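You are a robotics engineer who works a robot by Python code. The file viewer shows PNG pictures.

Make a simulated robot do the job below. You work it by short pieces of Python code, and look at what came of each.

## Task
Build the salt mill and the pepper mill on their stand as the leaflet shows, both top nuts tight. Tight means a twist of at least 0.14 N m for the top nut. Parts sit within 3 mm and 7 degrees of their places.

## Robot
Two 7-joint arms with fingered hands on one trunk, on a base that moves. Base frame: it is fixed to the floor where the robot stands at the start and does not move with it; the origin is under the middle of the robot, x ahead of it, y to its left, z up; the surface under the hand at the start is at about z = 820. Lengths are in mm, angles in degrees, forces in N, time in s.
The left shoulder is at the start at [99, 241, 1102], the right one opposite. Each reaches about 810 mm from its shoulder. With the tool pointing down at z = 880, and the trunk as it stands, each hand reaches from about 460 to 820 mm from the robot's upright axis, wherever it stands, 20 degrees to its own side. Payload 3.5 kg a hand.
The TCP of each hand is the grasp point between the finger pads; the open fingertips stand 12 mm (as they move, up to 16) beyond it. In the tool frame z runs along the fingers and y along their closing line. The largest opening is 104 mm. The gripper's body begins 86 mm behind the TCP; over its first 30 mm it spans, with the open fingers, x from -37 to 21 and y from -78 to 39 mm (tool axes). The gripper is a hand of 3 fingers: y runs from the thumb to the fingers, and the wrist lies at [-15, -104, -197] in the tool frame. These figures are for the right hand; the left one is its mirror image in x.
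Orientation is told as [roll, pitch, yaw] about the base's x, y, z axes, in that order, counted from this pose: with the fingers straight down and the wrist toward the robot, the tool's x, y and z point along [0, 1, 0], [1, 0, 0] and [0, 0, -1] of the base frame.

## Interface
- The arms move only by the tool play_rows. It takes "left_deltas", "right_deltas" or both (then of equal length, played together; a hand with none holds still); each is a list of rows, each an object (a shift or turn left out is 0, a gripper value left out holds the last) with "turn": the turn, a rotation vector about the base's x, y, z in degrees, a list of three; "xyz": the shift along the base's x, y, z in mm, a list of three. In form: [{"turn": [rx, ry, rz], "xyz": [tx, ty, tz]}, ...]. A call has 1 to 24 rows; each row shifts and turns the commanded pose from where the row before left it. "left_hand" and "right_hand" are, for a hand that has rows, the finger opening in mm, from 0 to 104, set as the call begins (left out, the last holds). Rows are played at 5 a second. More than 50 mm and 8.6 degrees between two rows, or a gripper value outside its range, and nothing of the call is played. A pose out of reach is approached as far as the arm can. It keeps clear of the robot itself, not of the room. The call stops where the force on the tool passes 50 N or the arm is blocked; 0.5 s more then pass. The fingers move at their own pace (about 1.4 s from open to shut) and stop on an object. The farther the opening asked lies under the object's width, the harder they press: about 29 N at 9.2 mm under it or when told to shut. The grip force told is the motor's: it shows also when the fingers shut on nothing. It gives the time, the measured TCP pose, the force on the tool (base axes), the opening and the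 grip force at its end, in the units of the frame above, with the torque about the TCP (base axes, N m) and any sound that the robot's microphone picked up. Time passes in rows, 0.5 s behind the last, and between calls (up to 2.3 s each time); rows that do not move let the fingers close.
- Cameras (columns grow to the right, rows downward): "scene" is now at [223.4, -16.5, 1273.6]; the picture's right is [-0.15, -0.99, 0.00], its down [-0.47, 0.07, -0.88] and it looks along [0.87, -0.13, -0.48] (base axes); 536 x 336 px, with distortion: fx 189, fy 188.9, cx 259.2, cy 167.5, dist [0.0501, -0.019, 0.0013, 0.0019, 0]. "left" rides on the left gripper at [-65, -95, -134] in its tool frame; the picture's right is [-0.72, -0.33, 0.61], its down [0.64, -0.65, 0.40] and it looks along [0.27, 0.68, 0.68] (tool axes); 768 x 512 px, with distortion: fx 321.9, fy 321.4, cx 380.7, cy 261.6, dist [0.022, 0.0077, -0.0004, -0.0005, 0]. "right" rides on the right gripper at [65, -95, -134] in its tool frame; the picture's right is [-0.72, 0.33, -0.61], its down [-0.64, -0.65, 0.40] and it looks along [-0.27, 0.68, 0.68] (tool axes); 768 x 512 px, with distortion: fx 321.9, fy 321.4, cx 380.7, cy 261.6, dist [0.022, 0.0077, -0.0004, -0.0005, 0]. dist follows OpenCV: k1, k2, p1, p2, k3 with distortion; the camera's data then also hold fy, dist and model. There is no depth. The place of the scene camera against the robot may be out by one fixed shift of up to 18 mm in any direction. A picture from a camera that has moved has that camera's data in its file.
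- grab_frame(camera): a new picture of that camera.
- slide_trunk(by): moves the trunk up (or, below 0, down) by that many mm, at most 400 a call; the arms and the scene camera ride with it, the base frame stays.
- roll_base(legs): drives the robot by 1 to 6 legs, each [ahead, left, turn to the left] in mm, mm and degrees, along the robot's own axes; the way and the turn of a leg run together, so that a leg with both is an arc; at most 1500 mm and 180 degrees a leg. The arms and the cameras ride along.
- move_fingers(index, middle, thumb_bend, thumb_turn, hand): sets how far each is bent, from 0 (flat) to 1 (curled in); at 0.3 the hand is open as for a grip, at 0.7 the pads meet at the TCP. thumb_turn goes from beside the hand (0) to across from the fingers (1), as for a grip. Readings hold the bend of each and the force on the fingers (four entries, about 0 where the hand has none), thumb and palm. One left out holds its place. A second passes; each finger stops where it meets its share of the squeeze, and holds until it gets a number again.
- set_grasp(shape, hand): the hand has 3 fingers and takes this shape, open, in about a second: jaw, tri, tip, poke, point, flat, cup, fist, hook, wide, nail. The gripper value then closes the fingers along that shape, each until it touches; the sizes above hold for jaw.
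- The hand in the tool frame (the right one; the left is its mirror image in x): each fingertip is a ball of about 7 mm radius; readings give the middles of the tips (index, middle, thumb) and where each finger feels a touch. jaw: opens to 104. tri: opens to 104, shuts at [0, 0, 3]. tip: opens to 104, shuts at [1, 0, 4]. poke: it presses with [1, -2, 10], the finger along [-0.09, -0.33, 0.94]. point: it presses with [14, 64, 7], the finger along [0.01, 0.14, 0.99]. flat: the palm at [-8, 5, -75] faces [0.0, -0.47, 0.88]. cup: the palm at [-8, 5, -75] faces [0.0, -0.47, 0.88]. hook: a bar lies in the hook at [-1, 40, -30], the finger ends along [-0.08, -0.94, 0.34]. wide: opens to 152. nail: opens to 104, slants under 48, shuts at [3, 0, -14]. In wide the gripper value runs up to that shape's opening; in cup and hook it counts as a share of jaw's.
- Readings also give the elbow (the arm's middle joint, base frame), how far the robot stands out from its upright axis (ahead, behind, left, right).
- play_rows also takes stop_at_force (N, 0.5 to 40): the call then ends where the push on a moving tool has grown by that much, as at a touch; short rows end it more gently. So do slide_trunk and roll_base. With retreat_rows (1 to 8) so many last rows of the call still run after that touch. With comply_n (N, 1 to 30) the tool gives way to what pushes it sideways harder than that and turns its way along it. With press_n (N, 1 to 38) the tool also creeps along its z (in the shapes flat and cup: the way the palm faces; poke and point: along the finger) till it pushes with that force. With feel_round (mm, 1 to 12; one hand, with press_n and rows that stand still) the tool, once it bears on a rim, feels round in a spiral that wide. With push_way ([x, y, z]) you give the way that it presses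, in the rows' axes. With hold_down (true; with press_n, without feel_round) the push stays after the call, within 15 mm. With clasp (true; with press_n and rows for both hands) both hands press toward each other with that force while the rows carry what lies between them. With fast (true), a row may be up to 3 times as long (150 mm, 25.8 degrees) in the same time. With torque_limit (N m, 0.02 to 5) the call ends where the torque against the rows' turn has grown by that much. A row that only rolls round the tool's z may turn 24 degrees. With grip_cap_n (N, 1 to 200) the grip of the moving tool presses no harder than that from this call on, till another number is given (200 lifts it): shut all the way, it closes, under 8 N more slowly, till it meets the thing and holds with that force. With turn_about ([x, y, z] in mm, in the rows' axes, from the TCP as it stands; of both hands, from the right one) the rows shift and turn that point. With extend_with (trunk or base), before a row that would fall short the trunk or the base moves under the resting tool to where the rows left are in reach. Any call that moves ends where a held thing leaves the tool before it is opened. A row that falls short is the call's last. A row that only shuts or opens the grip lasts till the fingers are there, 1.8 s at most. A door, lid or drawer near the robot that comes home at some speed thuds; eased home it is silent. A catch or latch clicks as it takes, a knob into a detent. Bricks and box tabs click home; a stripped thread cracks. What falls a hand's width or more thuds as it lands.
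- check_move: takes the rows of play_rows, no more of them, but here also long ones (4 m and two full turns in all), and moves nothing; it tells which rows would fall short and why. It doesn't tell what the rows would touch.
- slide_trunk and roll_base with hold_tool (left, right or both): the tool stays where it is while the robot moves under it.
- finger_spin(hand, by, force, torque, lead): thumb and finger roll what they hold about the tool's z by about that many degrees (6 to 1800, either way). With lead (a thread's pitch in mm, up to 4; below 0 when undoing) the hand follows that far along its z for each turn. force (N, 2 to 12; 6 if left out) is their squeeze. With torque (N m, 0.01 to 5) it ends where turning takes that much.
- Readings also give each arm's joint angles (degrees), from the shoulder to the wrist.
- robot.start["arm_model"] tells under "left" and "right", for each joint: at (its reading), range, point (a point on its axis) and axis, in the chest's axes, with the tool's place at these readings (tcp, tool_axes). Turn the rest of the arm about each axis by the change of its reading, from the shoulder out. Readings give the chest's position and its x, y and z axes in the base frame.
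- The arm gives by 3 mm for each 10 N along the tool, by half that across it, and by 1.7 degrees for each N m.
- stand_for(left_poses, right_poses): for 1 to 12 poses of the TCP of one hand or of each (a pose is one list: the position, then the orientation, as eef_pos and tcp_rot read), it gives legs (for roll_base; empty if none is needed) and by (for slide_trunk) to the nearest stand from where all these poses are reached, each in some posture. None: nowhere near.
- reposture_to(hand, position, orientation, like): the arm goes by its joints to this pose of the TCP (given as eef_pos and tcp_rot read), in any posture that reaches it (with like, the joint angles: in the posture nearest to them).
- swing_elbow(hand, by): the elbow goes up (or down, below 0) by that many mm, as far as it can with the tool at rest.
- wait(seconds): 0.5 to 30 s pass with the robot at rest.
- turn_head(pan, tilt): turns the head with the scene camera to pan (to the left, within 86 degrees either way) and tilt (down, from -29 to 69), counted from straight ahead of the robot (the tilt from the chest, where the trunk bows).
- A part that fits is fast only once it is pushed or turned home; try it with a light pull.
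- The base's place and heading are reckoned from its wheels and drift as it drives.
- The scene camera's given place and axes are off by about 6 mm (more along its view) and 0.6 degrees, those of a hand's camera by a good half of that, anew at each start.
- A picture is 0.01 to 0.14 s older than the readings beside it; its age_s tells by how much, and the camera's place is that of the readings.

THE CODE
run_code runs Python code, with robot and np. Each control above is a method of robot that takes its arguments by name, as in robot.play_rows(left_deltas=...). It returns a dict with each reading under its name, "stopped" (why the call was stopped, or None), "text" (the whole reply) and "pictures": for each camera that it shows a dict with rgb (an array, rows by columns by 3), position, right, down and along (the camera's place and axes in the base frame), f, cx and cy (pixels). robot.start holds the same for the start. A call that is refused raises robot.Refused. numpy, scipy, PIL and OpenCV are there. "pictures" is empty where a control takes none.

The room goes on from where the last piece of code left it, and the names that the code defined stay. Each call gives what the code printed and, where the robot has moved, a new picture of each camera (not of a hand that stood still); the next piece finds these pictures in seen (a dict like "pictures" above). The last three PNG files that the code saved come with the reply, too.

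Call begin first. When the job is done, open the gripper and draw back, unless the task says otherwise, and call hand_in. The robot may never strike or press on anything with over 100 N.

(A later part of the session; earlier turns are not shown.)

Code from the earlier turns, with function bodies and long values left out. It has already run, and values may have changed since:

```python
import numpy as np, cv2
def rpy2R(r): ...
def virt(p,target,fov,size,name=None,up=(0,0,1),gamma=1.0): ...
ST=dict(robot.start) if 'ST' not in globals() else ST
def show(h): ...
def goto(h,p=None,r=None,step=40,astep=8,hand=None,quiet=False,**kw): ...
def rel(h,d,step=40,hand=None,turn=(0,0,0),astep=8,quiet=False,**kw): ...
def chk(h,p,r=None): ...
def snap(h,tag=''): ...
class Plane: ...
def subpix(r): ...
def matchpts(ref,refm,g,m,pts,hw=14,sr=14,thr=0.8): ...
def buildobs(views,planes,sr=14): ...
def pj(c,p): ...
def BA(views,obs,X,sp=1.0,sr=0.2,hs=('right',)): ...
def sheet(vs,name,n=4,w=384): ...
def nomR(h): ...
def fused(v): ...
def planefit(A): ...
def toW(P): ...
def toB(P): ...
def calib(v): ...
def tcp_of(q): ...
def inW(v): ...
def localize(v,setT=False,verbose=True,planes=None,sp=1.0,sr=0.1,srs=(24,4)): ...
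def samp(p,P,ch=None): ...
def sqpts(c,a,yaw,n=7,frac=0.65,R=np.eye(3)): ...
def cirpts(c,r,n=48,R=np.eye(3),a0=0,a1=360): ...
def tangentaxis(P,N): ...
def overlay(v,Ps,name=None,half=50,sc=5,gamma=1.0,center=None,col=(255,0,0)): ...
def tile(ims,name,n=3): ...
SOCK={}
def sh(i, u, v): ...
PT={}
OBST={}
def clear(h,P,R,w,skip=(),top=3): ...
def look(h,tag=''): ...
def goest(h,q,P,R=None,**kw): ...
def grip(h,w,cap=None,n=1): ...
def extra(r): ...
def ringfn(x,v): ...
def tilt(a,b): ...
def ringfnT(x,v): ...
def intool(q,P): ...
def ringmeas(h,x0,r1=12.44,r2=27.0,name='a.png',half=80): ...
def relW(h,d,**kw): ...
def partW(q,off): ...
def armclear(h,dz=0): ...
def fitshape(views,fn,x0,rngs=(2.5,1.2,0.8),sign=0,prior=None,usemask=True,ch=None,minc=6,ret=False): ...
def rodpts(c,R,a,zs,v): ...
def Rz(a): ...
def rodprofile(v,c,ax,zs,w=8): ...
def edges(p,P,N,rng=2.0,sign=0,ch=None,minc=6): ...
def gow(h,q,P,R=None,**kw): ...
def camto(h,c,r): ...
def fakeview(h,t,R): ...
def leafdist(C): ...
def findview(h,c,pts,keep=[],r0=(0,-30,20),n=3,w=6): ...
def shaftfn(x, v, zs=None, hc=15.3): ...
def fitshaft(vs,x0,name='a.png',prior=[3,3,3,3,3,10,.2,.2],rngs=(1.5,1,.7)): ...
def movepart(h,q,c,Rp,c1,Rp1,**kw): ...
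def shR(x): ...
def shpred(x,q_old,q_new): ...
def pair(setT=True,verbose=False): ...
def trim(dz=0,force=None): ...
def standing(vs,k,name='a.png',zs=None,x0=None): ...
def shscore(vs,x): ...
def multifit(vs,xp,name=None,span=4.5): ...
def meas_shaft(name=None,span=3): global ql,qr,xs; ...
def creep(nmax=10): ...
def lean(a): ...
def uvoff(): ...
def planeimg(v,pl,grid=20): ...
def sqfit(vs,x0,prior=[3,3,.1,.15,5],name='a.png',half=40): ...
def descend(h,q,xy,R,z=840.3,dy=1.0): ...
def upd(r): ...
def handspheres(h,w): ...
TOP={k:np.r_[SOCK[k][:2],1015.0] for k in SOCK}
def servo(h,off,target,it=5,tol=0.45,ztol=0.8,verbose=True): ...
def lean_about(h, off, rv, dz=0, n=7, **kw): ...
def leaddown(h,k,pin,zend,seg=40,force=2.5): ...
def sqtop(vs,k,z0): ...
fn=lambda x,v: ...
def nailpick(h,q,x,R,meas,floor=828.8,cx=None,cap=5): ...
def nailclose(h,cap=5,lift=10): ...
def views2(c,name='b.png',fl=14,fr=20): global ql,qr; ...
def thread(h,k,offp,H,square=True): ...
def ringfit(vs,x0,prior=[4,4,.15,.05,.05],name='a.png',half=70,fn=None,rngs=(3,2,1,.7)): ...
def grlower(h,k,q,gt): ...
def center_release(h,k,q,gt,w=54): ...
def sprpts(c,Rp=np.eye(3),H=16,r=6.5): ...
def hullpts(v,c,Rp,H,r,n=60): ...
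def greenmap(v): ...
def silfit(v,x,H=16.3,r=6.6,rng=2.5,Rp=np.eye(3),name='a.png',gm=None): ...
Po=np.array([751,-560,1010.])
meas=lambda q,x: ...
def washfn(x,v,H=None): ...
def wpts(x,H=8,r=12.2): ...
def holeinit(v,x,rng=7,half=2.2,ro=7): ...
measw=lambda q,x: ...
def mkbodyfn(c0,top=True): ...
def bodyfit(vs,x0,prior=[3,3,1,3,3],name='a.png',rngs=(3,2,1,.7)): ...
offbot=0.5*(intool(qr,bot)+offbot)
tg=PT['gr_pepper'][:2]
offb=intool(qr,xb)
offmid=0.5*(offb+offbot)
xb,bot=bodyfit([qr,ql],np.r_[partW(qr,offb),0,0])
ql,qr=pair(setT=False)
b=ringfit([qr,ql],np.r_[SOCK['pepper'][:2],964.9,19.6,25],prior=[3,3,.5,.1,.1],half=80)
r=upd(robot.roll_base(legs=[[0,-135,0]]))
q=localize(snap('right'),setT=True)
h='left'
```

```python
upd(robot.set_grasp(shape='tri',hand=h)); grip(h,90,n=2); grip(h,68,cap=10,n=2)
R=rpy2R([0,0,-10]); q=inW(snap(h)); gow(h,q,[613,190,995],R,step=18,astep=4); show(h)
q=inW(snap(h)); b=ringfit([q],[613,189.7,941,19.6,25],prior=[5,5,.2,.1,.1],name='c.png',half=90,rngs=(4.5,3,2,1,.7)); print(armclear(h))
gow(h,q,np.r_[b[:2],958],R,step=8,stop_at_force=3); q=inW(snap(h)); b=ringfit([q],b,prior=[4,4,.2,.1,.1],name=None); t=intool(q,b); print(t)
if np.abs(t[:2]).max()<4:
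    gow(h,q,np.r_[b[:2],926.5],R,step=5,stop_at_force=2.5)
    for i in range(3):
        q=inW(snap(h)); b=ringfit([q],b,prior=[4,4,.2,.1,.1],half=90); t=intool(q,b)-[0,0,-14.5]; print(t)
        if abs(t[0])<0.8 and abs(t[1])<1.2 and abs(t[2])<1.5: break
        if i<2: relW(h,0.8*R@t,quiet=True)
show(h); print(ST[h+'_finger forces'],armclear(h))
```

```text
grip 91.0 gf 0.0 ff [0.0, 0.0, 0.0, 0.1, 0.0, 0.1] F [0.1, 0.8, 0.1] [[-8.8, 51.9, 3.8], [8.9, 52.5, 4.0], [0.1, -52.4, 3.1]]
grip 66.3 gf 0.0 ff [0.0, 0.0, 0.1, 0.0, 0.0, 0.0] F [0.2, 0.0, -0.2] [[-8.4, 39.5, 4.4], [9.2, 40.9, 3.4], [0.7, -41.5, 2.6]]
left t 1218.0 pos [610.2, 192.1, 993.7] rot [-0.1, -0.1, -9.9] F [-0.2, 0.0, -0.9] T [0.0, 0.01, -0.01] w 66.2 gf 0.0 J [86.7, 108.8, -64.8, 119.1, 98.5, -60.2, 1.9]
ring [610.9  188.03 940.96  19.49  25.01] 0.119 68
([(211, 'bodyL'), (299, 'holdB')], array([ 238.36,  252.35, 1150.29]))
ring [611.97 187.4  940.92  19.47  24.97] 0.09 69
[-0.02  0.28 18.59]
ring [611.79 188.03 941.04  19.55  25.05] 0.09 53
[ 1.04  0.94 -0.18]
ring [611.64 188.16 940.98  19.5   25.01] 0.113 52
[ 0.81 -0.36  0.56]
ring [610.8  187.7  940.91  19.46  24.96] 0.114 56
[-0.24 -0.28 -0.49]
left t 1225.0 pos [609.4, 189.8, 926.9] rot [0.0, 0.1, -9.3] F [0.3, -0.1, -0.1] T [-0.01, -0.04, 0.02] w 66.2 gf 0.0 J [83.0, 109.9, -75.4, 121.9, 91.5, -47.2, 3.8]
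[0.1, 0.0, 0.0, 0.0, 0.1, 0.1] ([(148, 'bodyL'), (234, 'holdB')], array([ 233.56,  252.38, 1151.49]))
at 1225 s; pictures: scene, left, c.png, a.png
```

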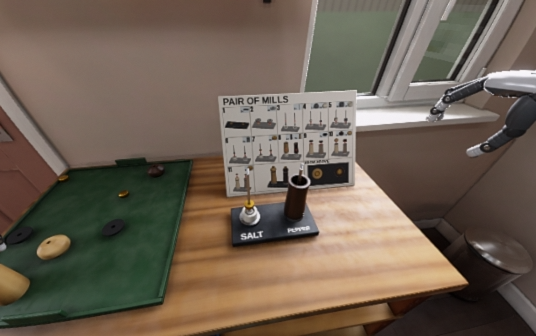

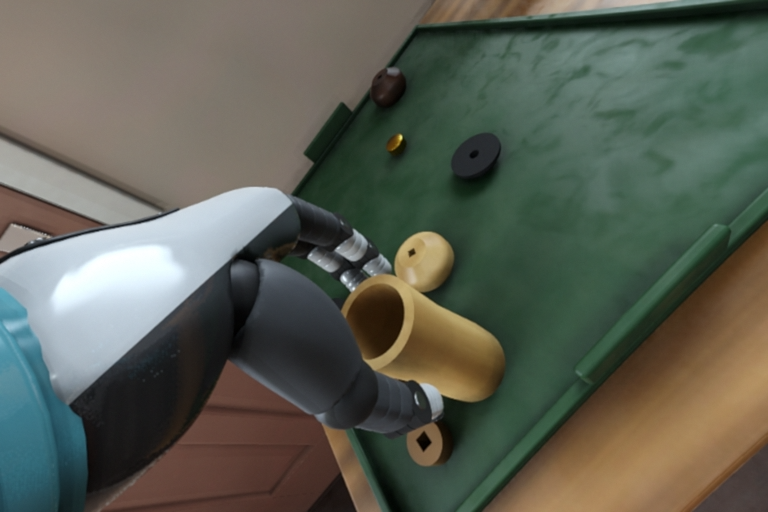

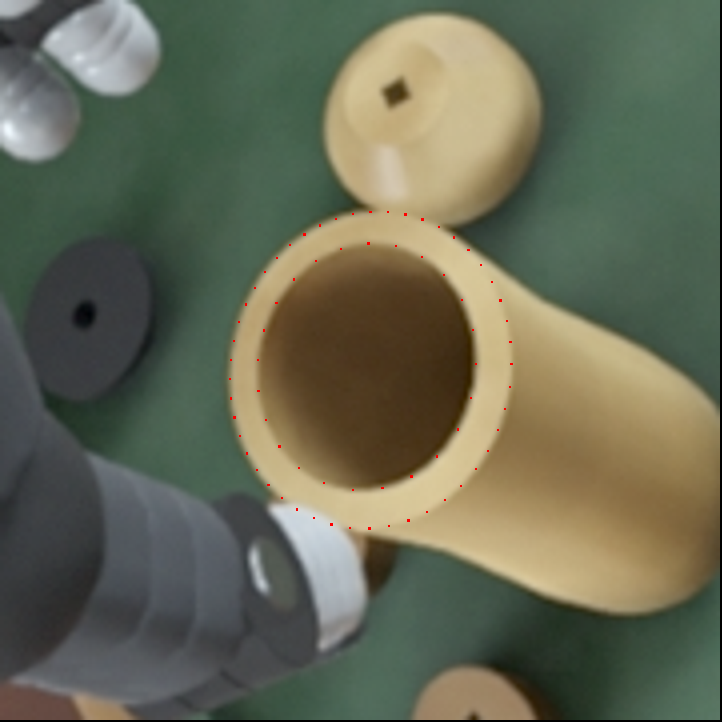

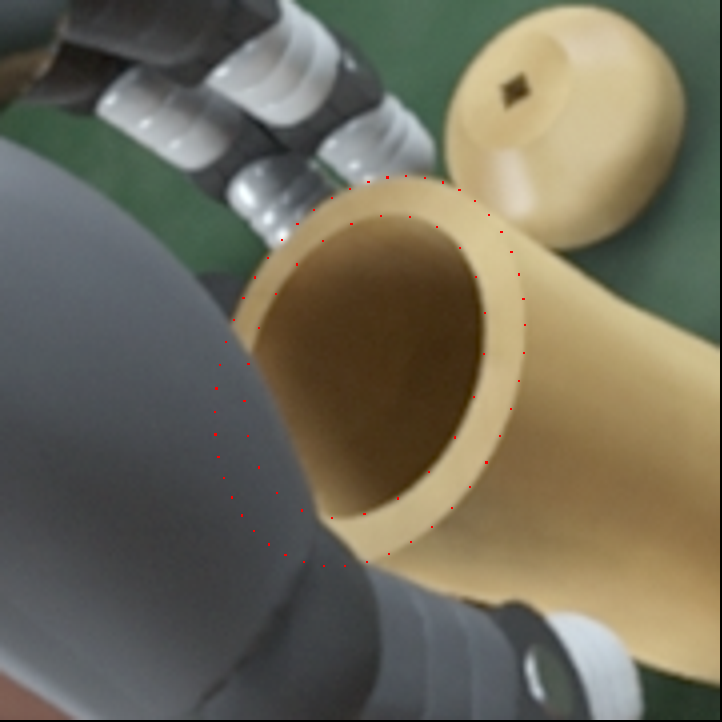

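```python
grip(h,0,cap=10,n=4); print(ST.get(h+'_touch'))
q0=inW(snap(h)); xb,bot=bodyfit([q0],np.r_[b[:3],0,0],name=None); offb=intool(q0,xb)
rel(h,[0,0,25],step=5,quiet=True); print(ST[h+'_grip_width'],ST[h+'_finger forces'],ST.get(h+'_touch'),ST[h+'_force'])
q=inW(snap(h)); xb,bot=bodyfit([q],np.r_[partW(q,offb),xb[3:]],name='c.png'); print(offb,intool(q,xb),intool(q,bot))
if min(ST[h+'_finger forces'][i] for i in (0,1,4))>2 and np.abs(xb[3:]).max()<3:
    OBST.pop('bodyL',None); offb=intool(q,xb); offbot=intool(q,bot)
    rel(h,[20,-10,60],step=15,quiet=True); rel(h,[100,-150,130],step=20,quiet=True); show(h)
    R=rpy2R([0,0,-5]); q=localize(snap(h),setT=True); gow(h,q,np.r_[SOCK['salt'][:2],1046]-R@offbot,R,step=20,astep=3); show(h)
    grip('right',6,n=3)
    goto('right',toB(Po)+[-30,-40,50],[0,-30,30],step=25,astep=4,quiet=True)
    goto('right',toB(Po),[0,-40,40],step=15,astep=4,stop_at_force=4)
    ql,qr=pair(setT=True)
    xb,bot=bodyfit([ql,qr],np.r_[partW(ql,offb),0,0]); print(intool(ql,xb),intool(ql,bot))
    g=ringfit([ql,qr],PT['gr_salt'],name=None); print(g[:2]-SOCK['salt'][:2])
```

```text
grip 44.9 gf 10.0 ff [4.4, 4.7, 0.0, 0.1, 9.1, 0.0] F [-0.3, -0.6, 0.2] [[-10.2, 28.6, 3.7], [9.5, 28.2, 3.9], [0.3, -30.8, 3.3]]
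[[-7.0, 23.9, 3.1], [6.7, 23.6, 3.7], [0.3, -25.0, 3.0]]
body [610.58 187.54 941.07  -0.11  -0.06] bot [610.7  187.33 828.87] 0.085 68
44.2 [4.2, 4.9, 0.0, 0.0, 9.2, 0.0] [[-6.6, 24.3, 3.6], [6.4, 23.4, 4.2], [0.1, -25.0, 3.4]] [-0.2, -0.1, -1.0]
body [611.74 187.4  966.53  -0.97   0.1 ] bot [611.54 185.5  854.35] 0.08 69
[ -0.42  -0.41 -15.3 ] [ -0.04  -0.44 -15.27] [-1.92 -0.27 96.91]
left t 1233.7 pos [731.3, 28.9, 1142.2] rot [-0.1, 0.2, -9.3] F [-0.4, -0.1, -1.0] T [-0.01, -0.01, -0.02] w 44.2 gf 10.1 J [104.7, 58.0, -50.2, 103.4, 80.4, -100.3, 30.8]
loc left n 79 med 0.07 d [-0.05 -0.04 -0.09  0.06 -0.08 -0.04]
left t 1238.7 pos [733.8, -290.7, 1143.7] rot [0.0, -0.2, -4.8] F [0.3, 0.1, -1.2] T [0.01, 0.0, 0.01] w 44.1 gf 10.4 J [123.8, 10.8, -74.8, 89.2, 75.8, -98.6, 70.9]
grip 4.5 gf 0.0 ff [0.1, 0.1, 0.0, 0.1, 0.0, 0.0] F [0.1, 0.1, -0.4] [[9.1, 10.4, 4.4], [-8.5, 9.5, 4.1], [-0.2, -11.5, 2.8]]
right t 1245.6 pos [755.5, -559.8, 1011.5] rot [0.3, -40.0, 39.8] F [0.1, -1.1, 0.4] T [-0.03, -0.01, 0.0] w 5.2 gf 0.0 J [95.1, 87.4, -88.4, 117.3, 133.8, -13.0, -47.5]
body [ 732.83 -293.66 1159.11    0.58    0.17] bot [ 732.49 -292.53 1046.92] 0.135 76
[ -1.19  -0.42 -15.32] [-0.09 -1.29 96.87]
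ring [ 733.55 -295.89  876.74   13.05   19.15] 0.166 116
[-0.49 -0.36]
at 1246 s; pictures: scene, right, left, c.png, a.png
```

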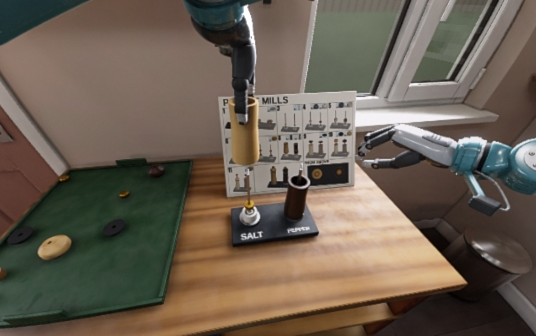

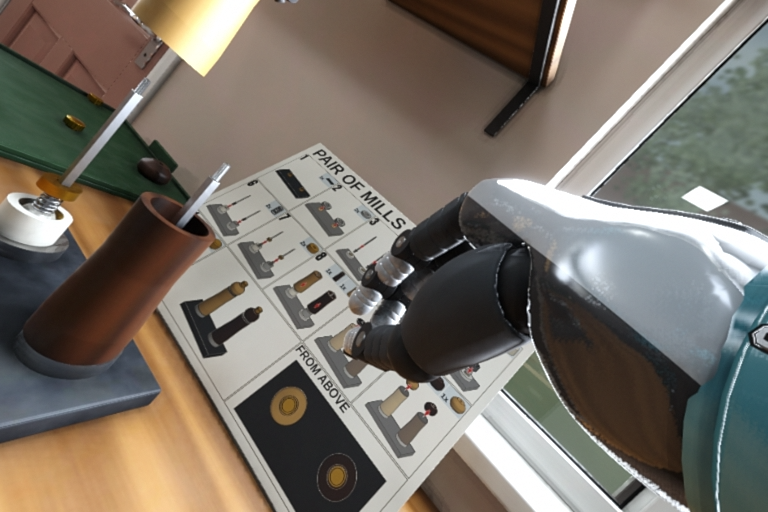

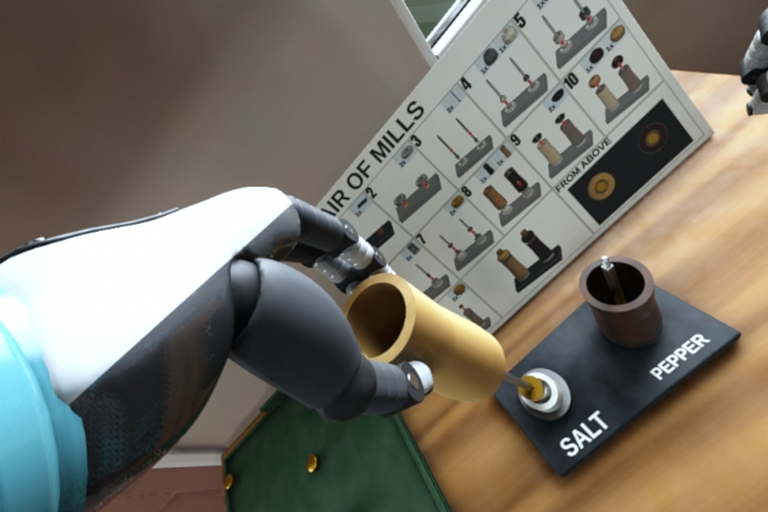

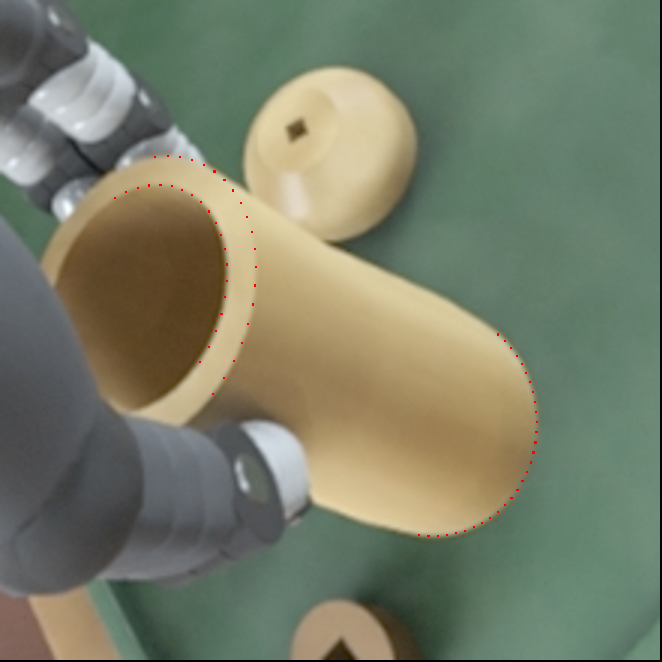

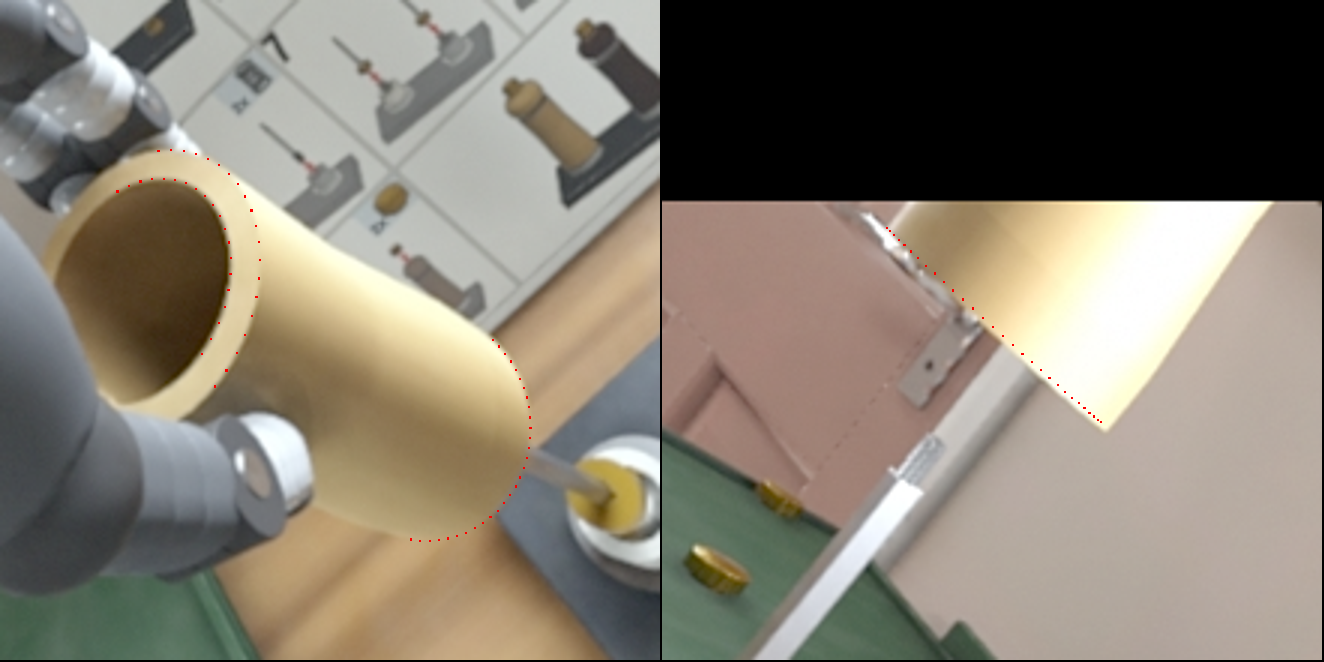

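```python
PT['gr_salt']=g; offb=intool(ql,xb); offbot=intool(ql,bot)
ok=leaddown(h,'salt',offbot,912,seg=45,force=3); print(ok)
ok=ok and leaddown(h,'salt',offbot,884,seg=15,force=2.5)
ql,qr=pair(setT=False)
xb,bot=bodyfit([ql,qr],np.r_[partW(ql,offb),0.3,0]); print(intool(ql,xb),intool(ql,bot),bot[:2]-PT['gr_salt'][:2])
views2(np.r_[SOCK['salt'][:2],875],fl=22,fr=14)
```

```text
pin [  -1.53    3.   1046.93] [0.1, 0.2, -0.2] True
pin [   1.35   -0.24 1001.09] [-1.2, 0.1, -0.4] True
pin [ -0.39  -1.32 955.49] [-0.6, 0.0, -0.2] True
pin [ -2.13  -0.12 911.8 ] [-0.2, 0.5, -0.3] True
True
pin [ -2.15  -0.15 911.77] [0.6, -0.2, -0.4] True
pin [  0.44   0.59 896.51] [-1.2, 0.5, -0.6] True
pin [ -0.11  -0.53 884.83] [-0.2, -0.3, -0.5] True
body [ 735.58 -296.01  995.74   -0.76    0.42] bot [ 734.76 -297.49  883.56] 0.162 90
[  0.09   0.69 -13.92] [-1.45 -0.39 98.27] [ 1.21 -1.6 ]
at 1262 s; pictures: scene, left, a.png, b.png
```

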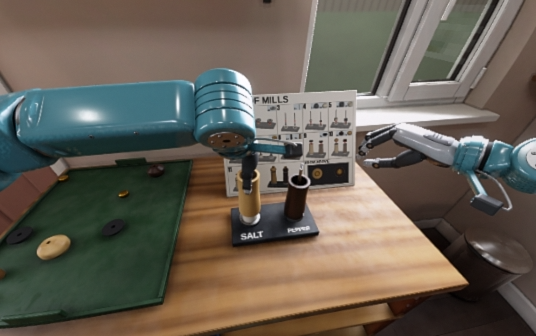

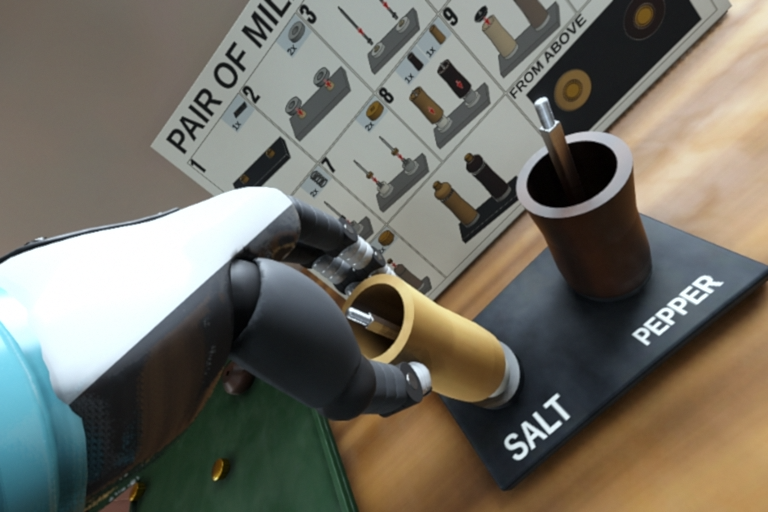

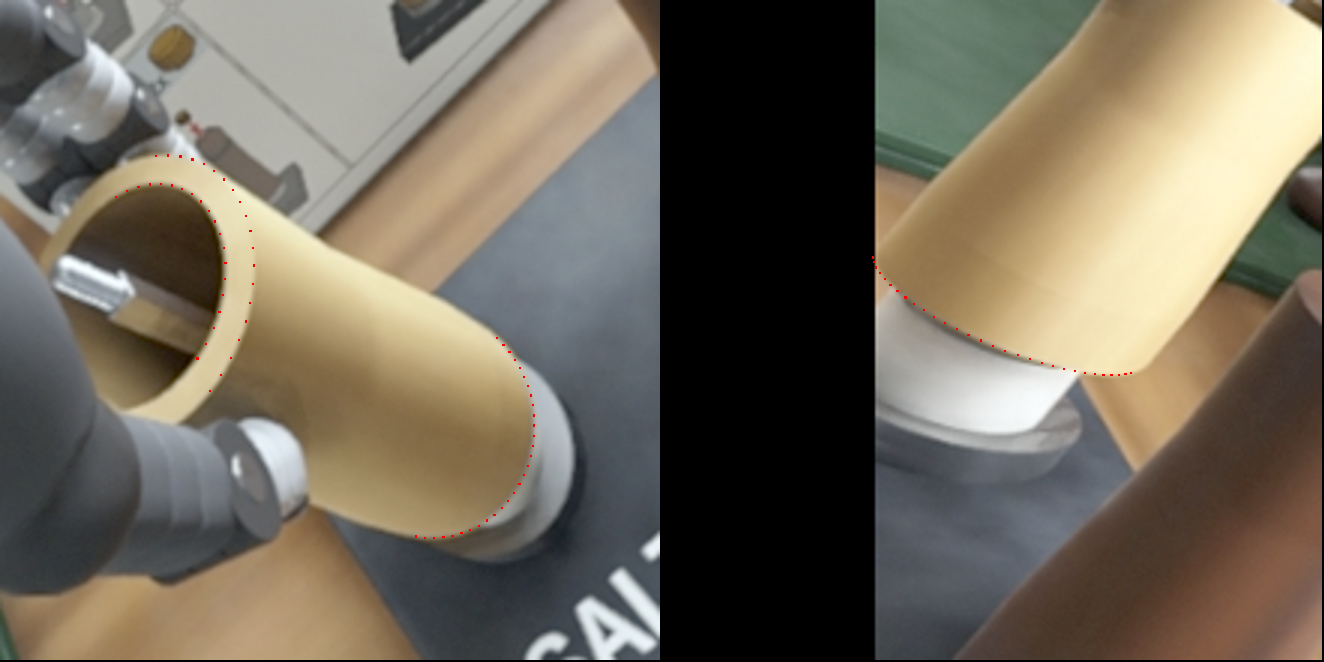

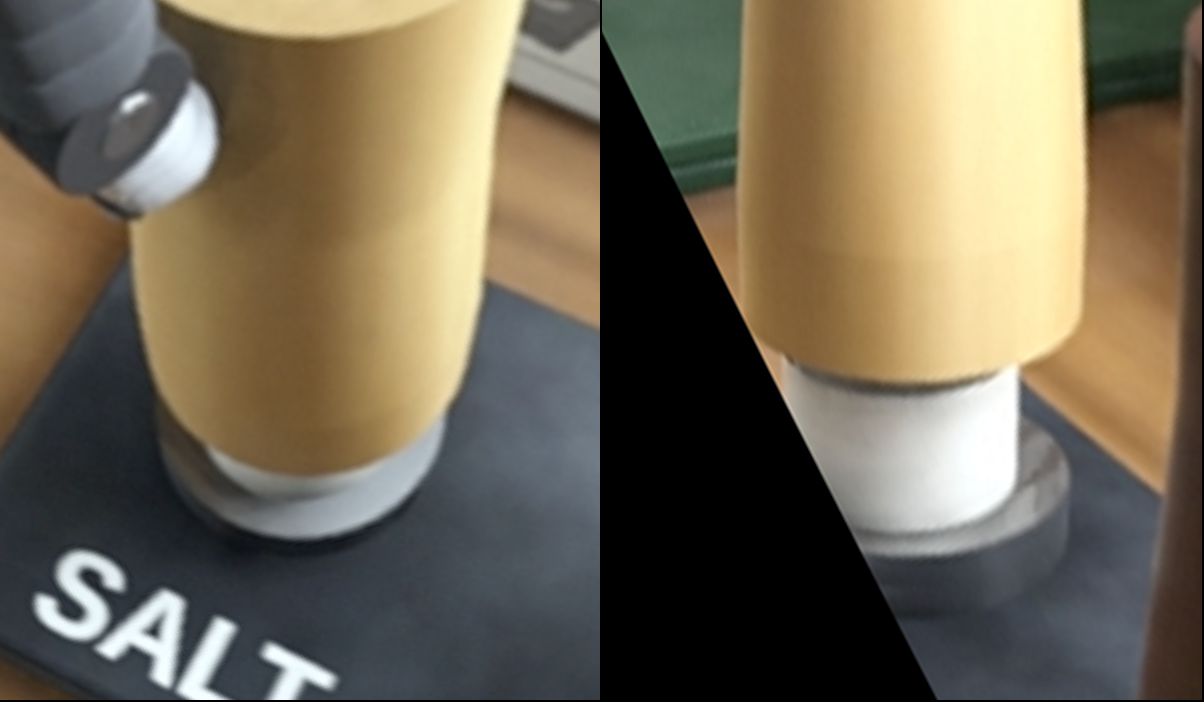

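```python
offb=intool(ql,xb); offbot=intool(ql,bot); tg=PT['gr_salt'][:2]
q=servo(h,offbot,np.r_[tg,878.3],tol=0.4,it=6)
r=rel(h,[0,0,-6],step=0.8,stop_at_force=2.5,quiet=True)
q=localize(snap(h),verbose=False); print(partW(q,offbot)-np.r_[tg,876.7],ST[h+'_force'])
if not r['stopped']:
    r=relW(h,np.r_[SOCK['salt'][:2],857]-partW(q,offbot),step=1.5,stop_at_force=2.5,quiet=True)
ql,qr=pair(setT=False)
xb,bot=bodyfit([ql,qr],np.r_[partW(ql,offb),-0.5,0.3]); print(intool(ql,xb),intool(ql,bot),xb[:2]-SOCK['salt'][:2],bot[:2]-SOCK['salt'][:2],ST[h+'_force'],ST[h+'_touch'])
```

```text
err [-1.18  1.62 -5.23] rot [-0.01 -0.2  -5.21] True
err [-0.2   0.5   0.33] rot [ 0.01 -0.18 -5.19] True
err [-0.34 -0.53  0.63] rot [ 0.  -0.2 -5.2] True
err [ 0.59 -0.61 -0.22] rot [ 0.01 -0.2  -5.19] True
err [-0.44 -0.54  0.06] rot [-0.   -0.19 -5.21] True
err [-0.33  0.53  0.3 ] rot [ 0.   -0.19 -5.2 ] True
[-0.2   0.42 -5.58] [-0.4, 0.6, -1.0]
body [ 734.25 -294.37  969.73   -0.94    0.06] bot [ 734.13 -296.21  857.55] 0.239 112
[ -0.23  -0.01 -14.34] [-2.07 -0.38 97.84] [0.2  1.17] [ 0.08 -0.68] [-0.5, -0.1, -0.1] [[-7.5, 23.3, 4.2], [6.9, 23.5, 4.2], [0.9, -25.5, 3.4]]
at 1273 s; pictures: scene, left, a.png
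```

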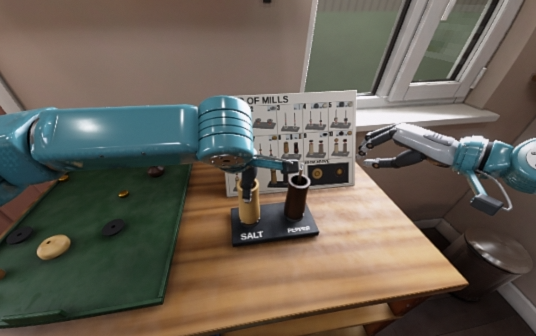

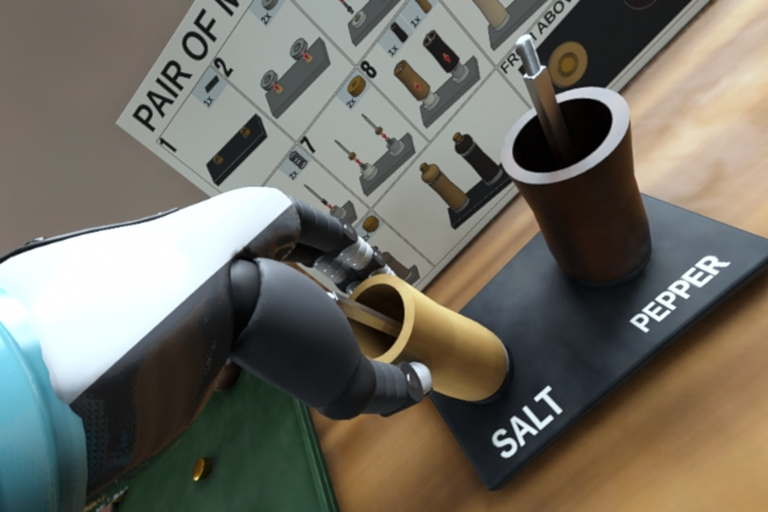

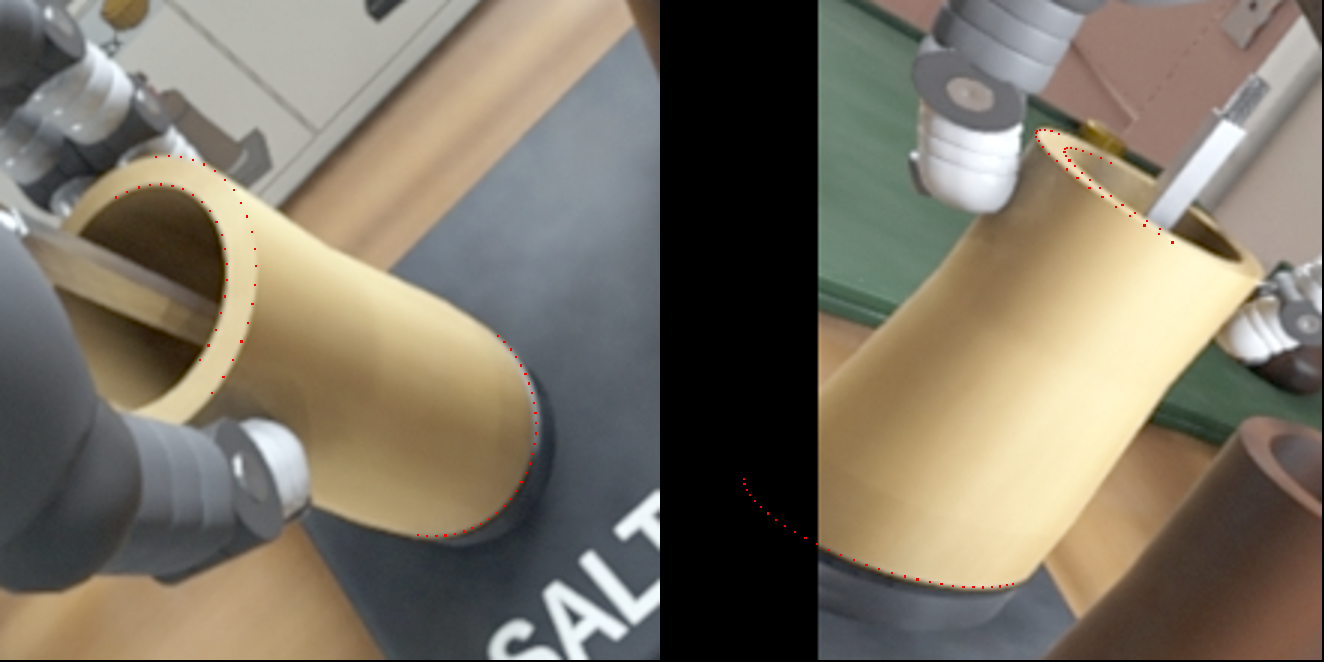

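```python
r=rel(h,[0,0,-7],step=0.8,stop_at_force=2,quiet=True)
ql,qr=pair(setT=False)
xb,bot=bodyfit([ql,qr],np.r_[partW(ql,offb),-0.5,0.1],name=None); print(xb[:2]-SOCK['salt'][:2],bot[:2]-SOCK['salt'][:2],ST[h+'_force'])
if abs(bot[2]-852.7)<1.3:
    grip(h,68,n=3)
    rel(h,[0,0,30],step=5,stop_at_force=3,quiet=True); rel(h,[0,0,75],step=15,stop_at_force=3,quiet=True)
    ql,qr=pair(setT=False); b=ringfit([ql,qr],np.r_[SOCK['salt'][:2],964.9,19.6,25],prior=[3,3,.5,.1,.1],half=80); print(b[:2]-SOCK['salt'][:2]); PT['body_salt']=b
    OBST['stS']=(734,-295.5,27,965)
    tile([virt(qr,np.r_[SOCK[k][:2],925],f_,(450,800),gamma=0.8)['rgb'] for k,f_ in (('salt',17),('pepper',22))],'b.png',2)
```

```text
STOPPED: stopped in row 9 (left hand): the force on the tool changed 
body [ 735.03 -295.32  965.26   -0.26    0.16] bot [ 734.72 -295.83  853.06] 0.159 112
[0.99 0.21] [ 0.67 -0.29] [-0.9, 0.5, 0.2]
grip 68.3 gf 0.0 ff [0.0, 0.0, 0.0, 0.1, 0.0, 0.0] F [-0.7, 0.7, 0.1] [[-9.7, 41.8, 3.6], [10.4, 41.2, 3.8], [0.2, -41.8, 3.1]]
ring [ 734.73 -295.64  965.67   19.45   25.04] 0.115 127
[ 0.68 -0.11]
at 1283 s; pictures: scene, left, a.png, b.png
```

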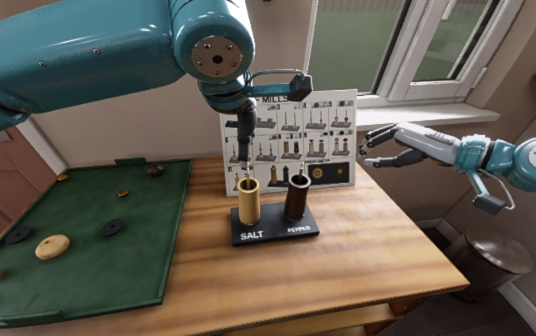

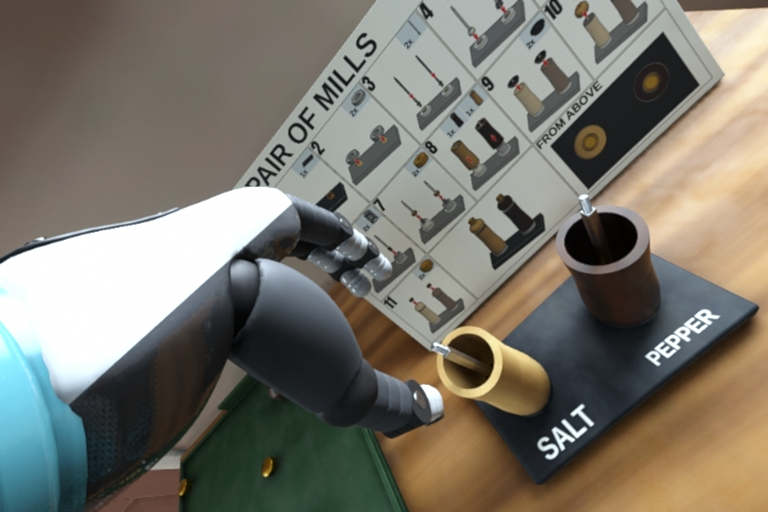

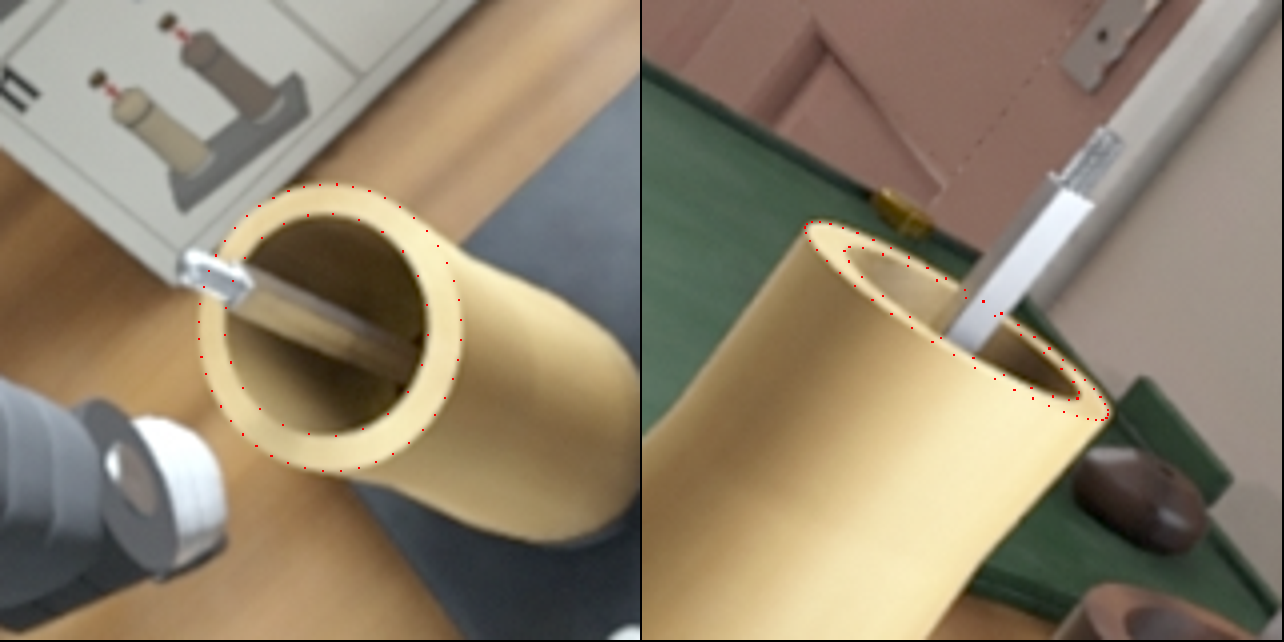

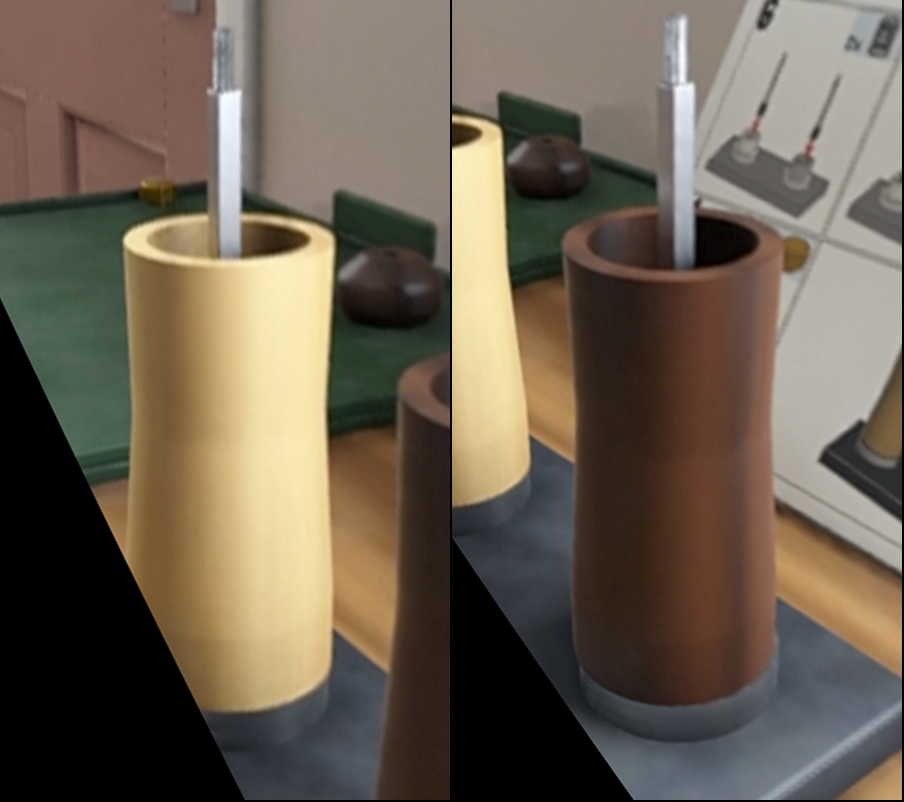

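```python
R=rpy2R([0,0,-5]); q=inW(snap(h)); gow(h,q,[735,-170,1060],R,step=25,hand=64); q=localize(snap(h),setT=True)
gow(h,q,[744.6,52.2,960],R,step=25); q=inW(snap(h)); print(clear(h,np.array([744.6,52.2,841]),R,64,skip=('discA',)))
gow(h,q,[744.6,52.2,880],R,step=12,stop_at_force=3); qa=inW(snap(h)); d=ringfit([qa],PT['discA'],prior=[4,4,.1,.1,.1],name=None,rngs=(4,3,2,1,.7))
ql,qr=pair(setT=False)
tile([overlay(qa,[cirpts(d[:3],24,48)[0],cirpts(d[:3]-[0,0,4],24,48)[0],cirpts(d[:3],4.5,16)[0]],half=60,sc=6,gamma=0.45),virt(qr,d[:3]-[0,0,4],7,(722,722),gamma=0.5)['rgb']],'a.png',2)
```

```text
loc left n 159 med 0.05 d [ 0.31 -0.44 -0.3  -0.03 -0.06 -0.07]
[(46.8, 'nutA', 2), (65.8, 'headL', 14), (125.6, 'headD', 9)]
ring [744.53  52.19 840.56   4.53  23.92] 0.129 68
at 1293 s; pictures: scene, left, a.png
```

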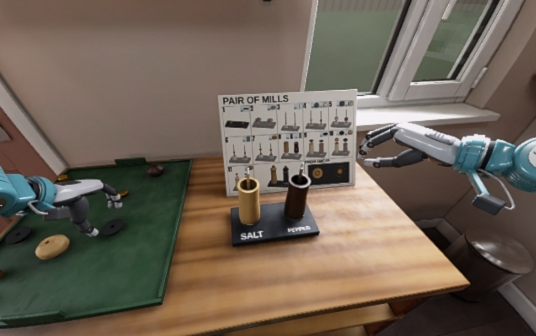

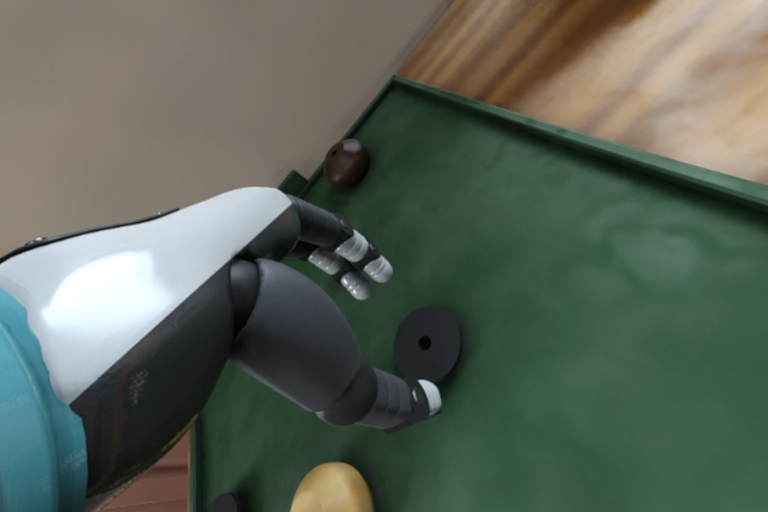

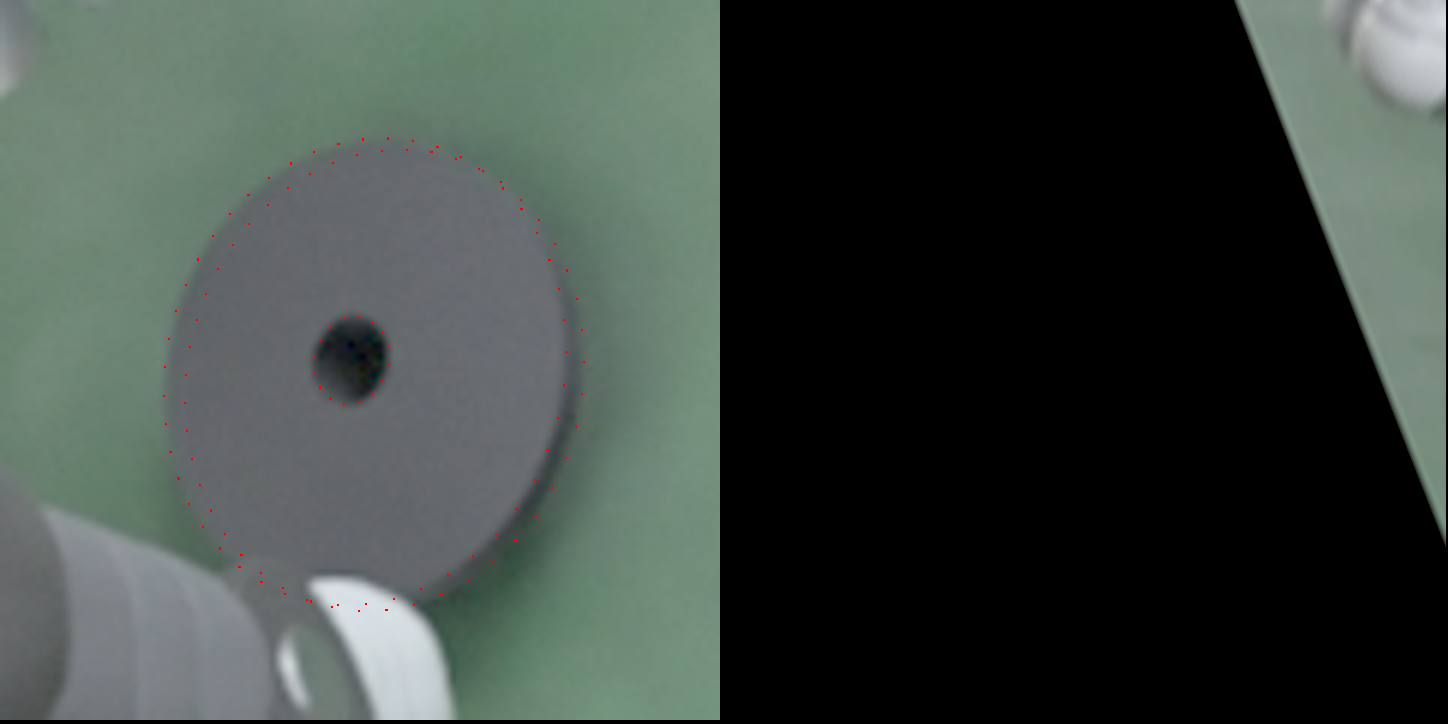

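```python
q=descend(h,qa,d[:2],R,dy=0.5)
d=ringfit([q],d,prior=[4,4,.1,.1,.1],name=None); t=intool(q,d); print(t)
if abs(t[0])>0.8 or abs(t[1])>1.5: relW(h,R@np.r_[0.8*t[:2],0]+[0,0,0.9],quiet=True)
else: rel(h,[0,0,0.9],quiet=True)
q=inW(snap(h)); d=ringfit([q],d,prior=[4,4,.1,.1,.1],name=None); print(intool(q,d),ST[h+'_force'],ST[h+'_finger forces'])
grip(h,0,cap=6,n=4); print(ST.get(h+'_touch'))
q0=inW(snap(h)); d0=ringfit([q0],np.r_[d,0,0],prior=[4,4,.5,.03,.03,3,3],fn=ringfnT,name=None); offd=intool(q0,d0); print(offd)
rel(h,[0,0,15],step=4,quiet=True); print(ST[h+'_grip_width'],ST[h+'_finger forces'],ST.get(h+'_touch'))
q=inW(snap(h)); d1=ringfit([q],np.r_[partW(q,offd),d0[3:]],prior=[4,4,1,.03,.03,4,4],fn=ringfnT); print(intool(q,d1))
```

```text
at [-0.31 -0.56 17.9 ]
STOPPED: stopped in row 7 (left hand): the force on the tool changed 
down [ 1.18  0.47 -0.53] [-0.2, 0.3, 0.3] [0.1, 0.4, 0.0, 0.0, 0.0, 0.0] [None, [12.7, 39.4, 11.5], None]
ring [743.86  52.72 840.57   4.54  23.95] 0.127 66
[-0.11 -2.35 -0.8 ]
ring [743.66  52.51 840.56   4.52  23.9 ] 0.114 65
[-1.   -0.04 -0.39] [0.3, 0.2, 0.7] [0.1, 0.0, 0.0, 0.0, 0.0, 0.0]
grip 41.0 gf 6.2 ff [3.1, 3.0, 0.1, 0.0, 5.9, 0.0] F [-0.8, 0.3, -0.2] [[-8.1, 27.5, 5.1], [9.1, 27.0, 3.7], [0.2, -30.4, 3.5]]
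[[-6.1, 21.7, 4.0], [6.7, 21.4, 4.2], [-0.2, -25.2, 3.4]]
ring [742.47  53.04 840.36   4.53  23.9   -0.5   -0.4 ] 0.157 82
[-0.58 -1.39 -0.13]
41.5 [3.0, 3.1, 0.1, 0.0, 5.9, 0.0] [[-6.7, 22.3, 3.8], [7.8, 21.8, 3.9], [0.3, -25.7, 3.2]]
ring [742.93  53.17 853.98   4.54  23.89  -0.78  -0.61] 0.156 84
[-0.28 -0.94  0.57]
at 1304 s; pictures: scene, left, a.png
```

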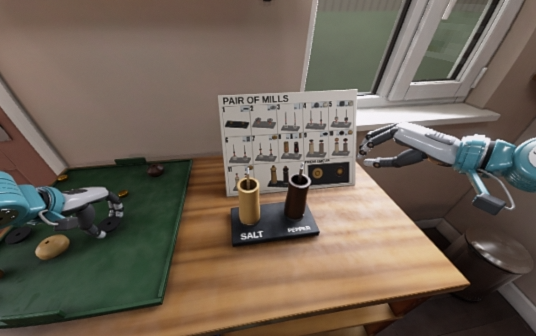

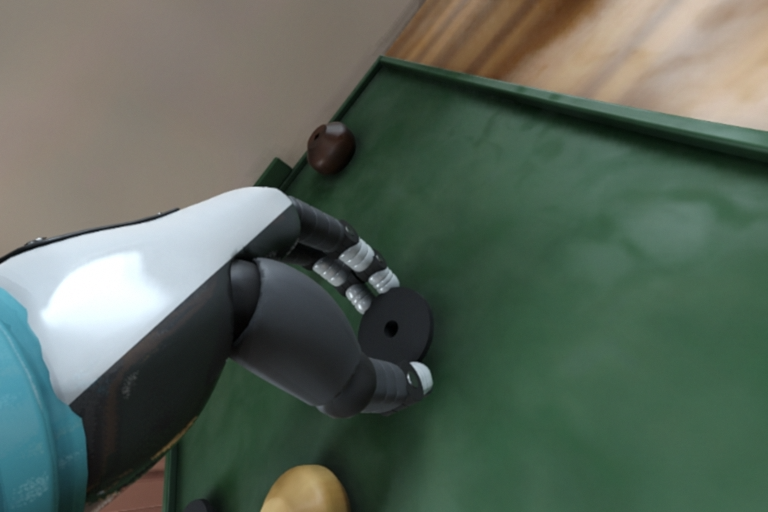

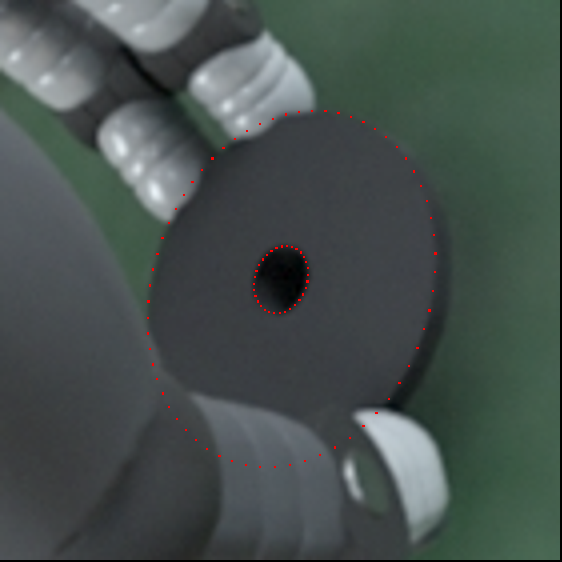

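```python
upd(robot.wait(seconds=3)); q=inW(snap(h)); d2=ringfit([q],d1,prior=[4,4,1,.03,.03,4,4],fn=ringfnT,name=None); offd=intool(q,d2); print(offd,ST[h+'_grip_width'],ST[h+'_finger forces'])
if abs(offd[2])<2.5 and np.abs(d2[5:]).max()<3:
    OBST.pop('discA',None)
    rel(h,[0,-10,60],step=12,quiet=True); rel(h,[0,-180,150],step=20,quiet=True)
    R=rpy2R([0,0,0]); q=localize(snap(h),setT=True); gow(h,q,TOP['pepper']+[0,0,48]-R@offd,R,step=20,astep=3); show(h)
    q=servo(h,offd,TOP['pepper']+[0,0,12+5],tol=0.8,ztol=1.5,it=3)
    ql,qr=pair(setT=False)
    d3=ringfit([ql],np.r_[partW(ql,offd),d2[3:]],prior=[4,4,.6,.03,.03,4,4],fn=ringfnT,name=None); print(intool(ql,d3),ST[h+'_touch'])
    def dpts(d,Rp): return np.vstack([cirpts(d[:3],24,48,Rp)[0],cirpts(d[:3]-3*Rp[:,2],24,48,Rp)[0],cirpts(d[:3],4.5,16,Rp)[0],cirpts(d[:3]-12*Rp[:,2],19,48,Rp)[0]])
    tile([overlay(v,[dpts(d3,tilt(d3[5],d3[6]))],half=hf,sc=s_,gamma=0.5) for v,hf,s_ in ((ql,70,4),(qr,56,5))],'a.png',2)
    standing([ql,qr],'pepper',name=None,zs=np.linspace(118,140,16))
    views2(TOP['pepper']+[0,0,0],fl=30,fr=18)
```

```text
ring [743.33  53.4  853.45   4.55  23.89  -0.46  -0.82] 0.145 81
[-0.02 -0.56  1.1 ] 41.5 [3.1, 3.1, 0.0, 0.0, 5.9, 0.1]
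loc left n 130 med 0.07 d [ 0.82  0.14  0.18  0.04 -0.1  -0.03]
left t 1316.1 pos [744.8, -412.3, 1062.3] rot [-0.3, 0.0, 0.3] F [-0.3, -0.2, -0.5] T [-0.01, 0.0, -0.01] w 38.9 gf 6.4 J [123.2, -11.6, -86.5, 69.6, 73.2, -90.3, 80.6]
err [ -0.32   0.08 -30.03] rot [-0.34 -0.12 -0.21] True
err [-0.76  0.1  -1.41] rot [-0.33 -0.1  -0.17] True
ring [ 741.75 -415.38 1034.01    4.53   23.9    -2.45   -0.35] 0.156 77
[-0.04 -1.04  0.56] [[-6.9, 21.9, 3.1], [6.1, 21.9, 3.6], [0.6, -24.5, 2.5]]
pepper [ 741.41 -415.23    0.1    -0.18    4.43    5.69] 0.183 92 top [ 740.91 -415.51 1014.19]
at 1320 s; pictures: scene, left, a.png, b.png
```

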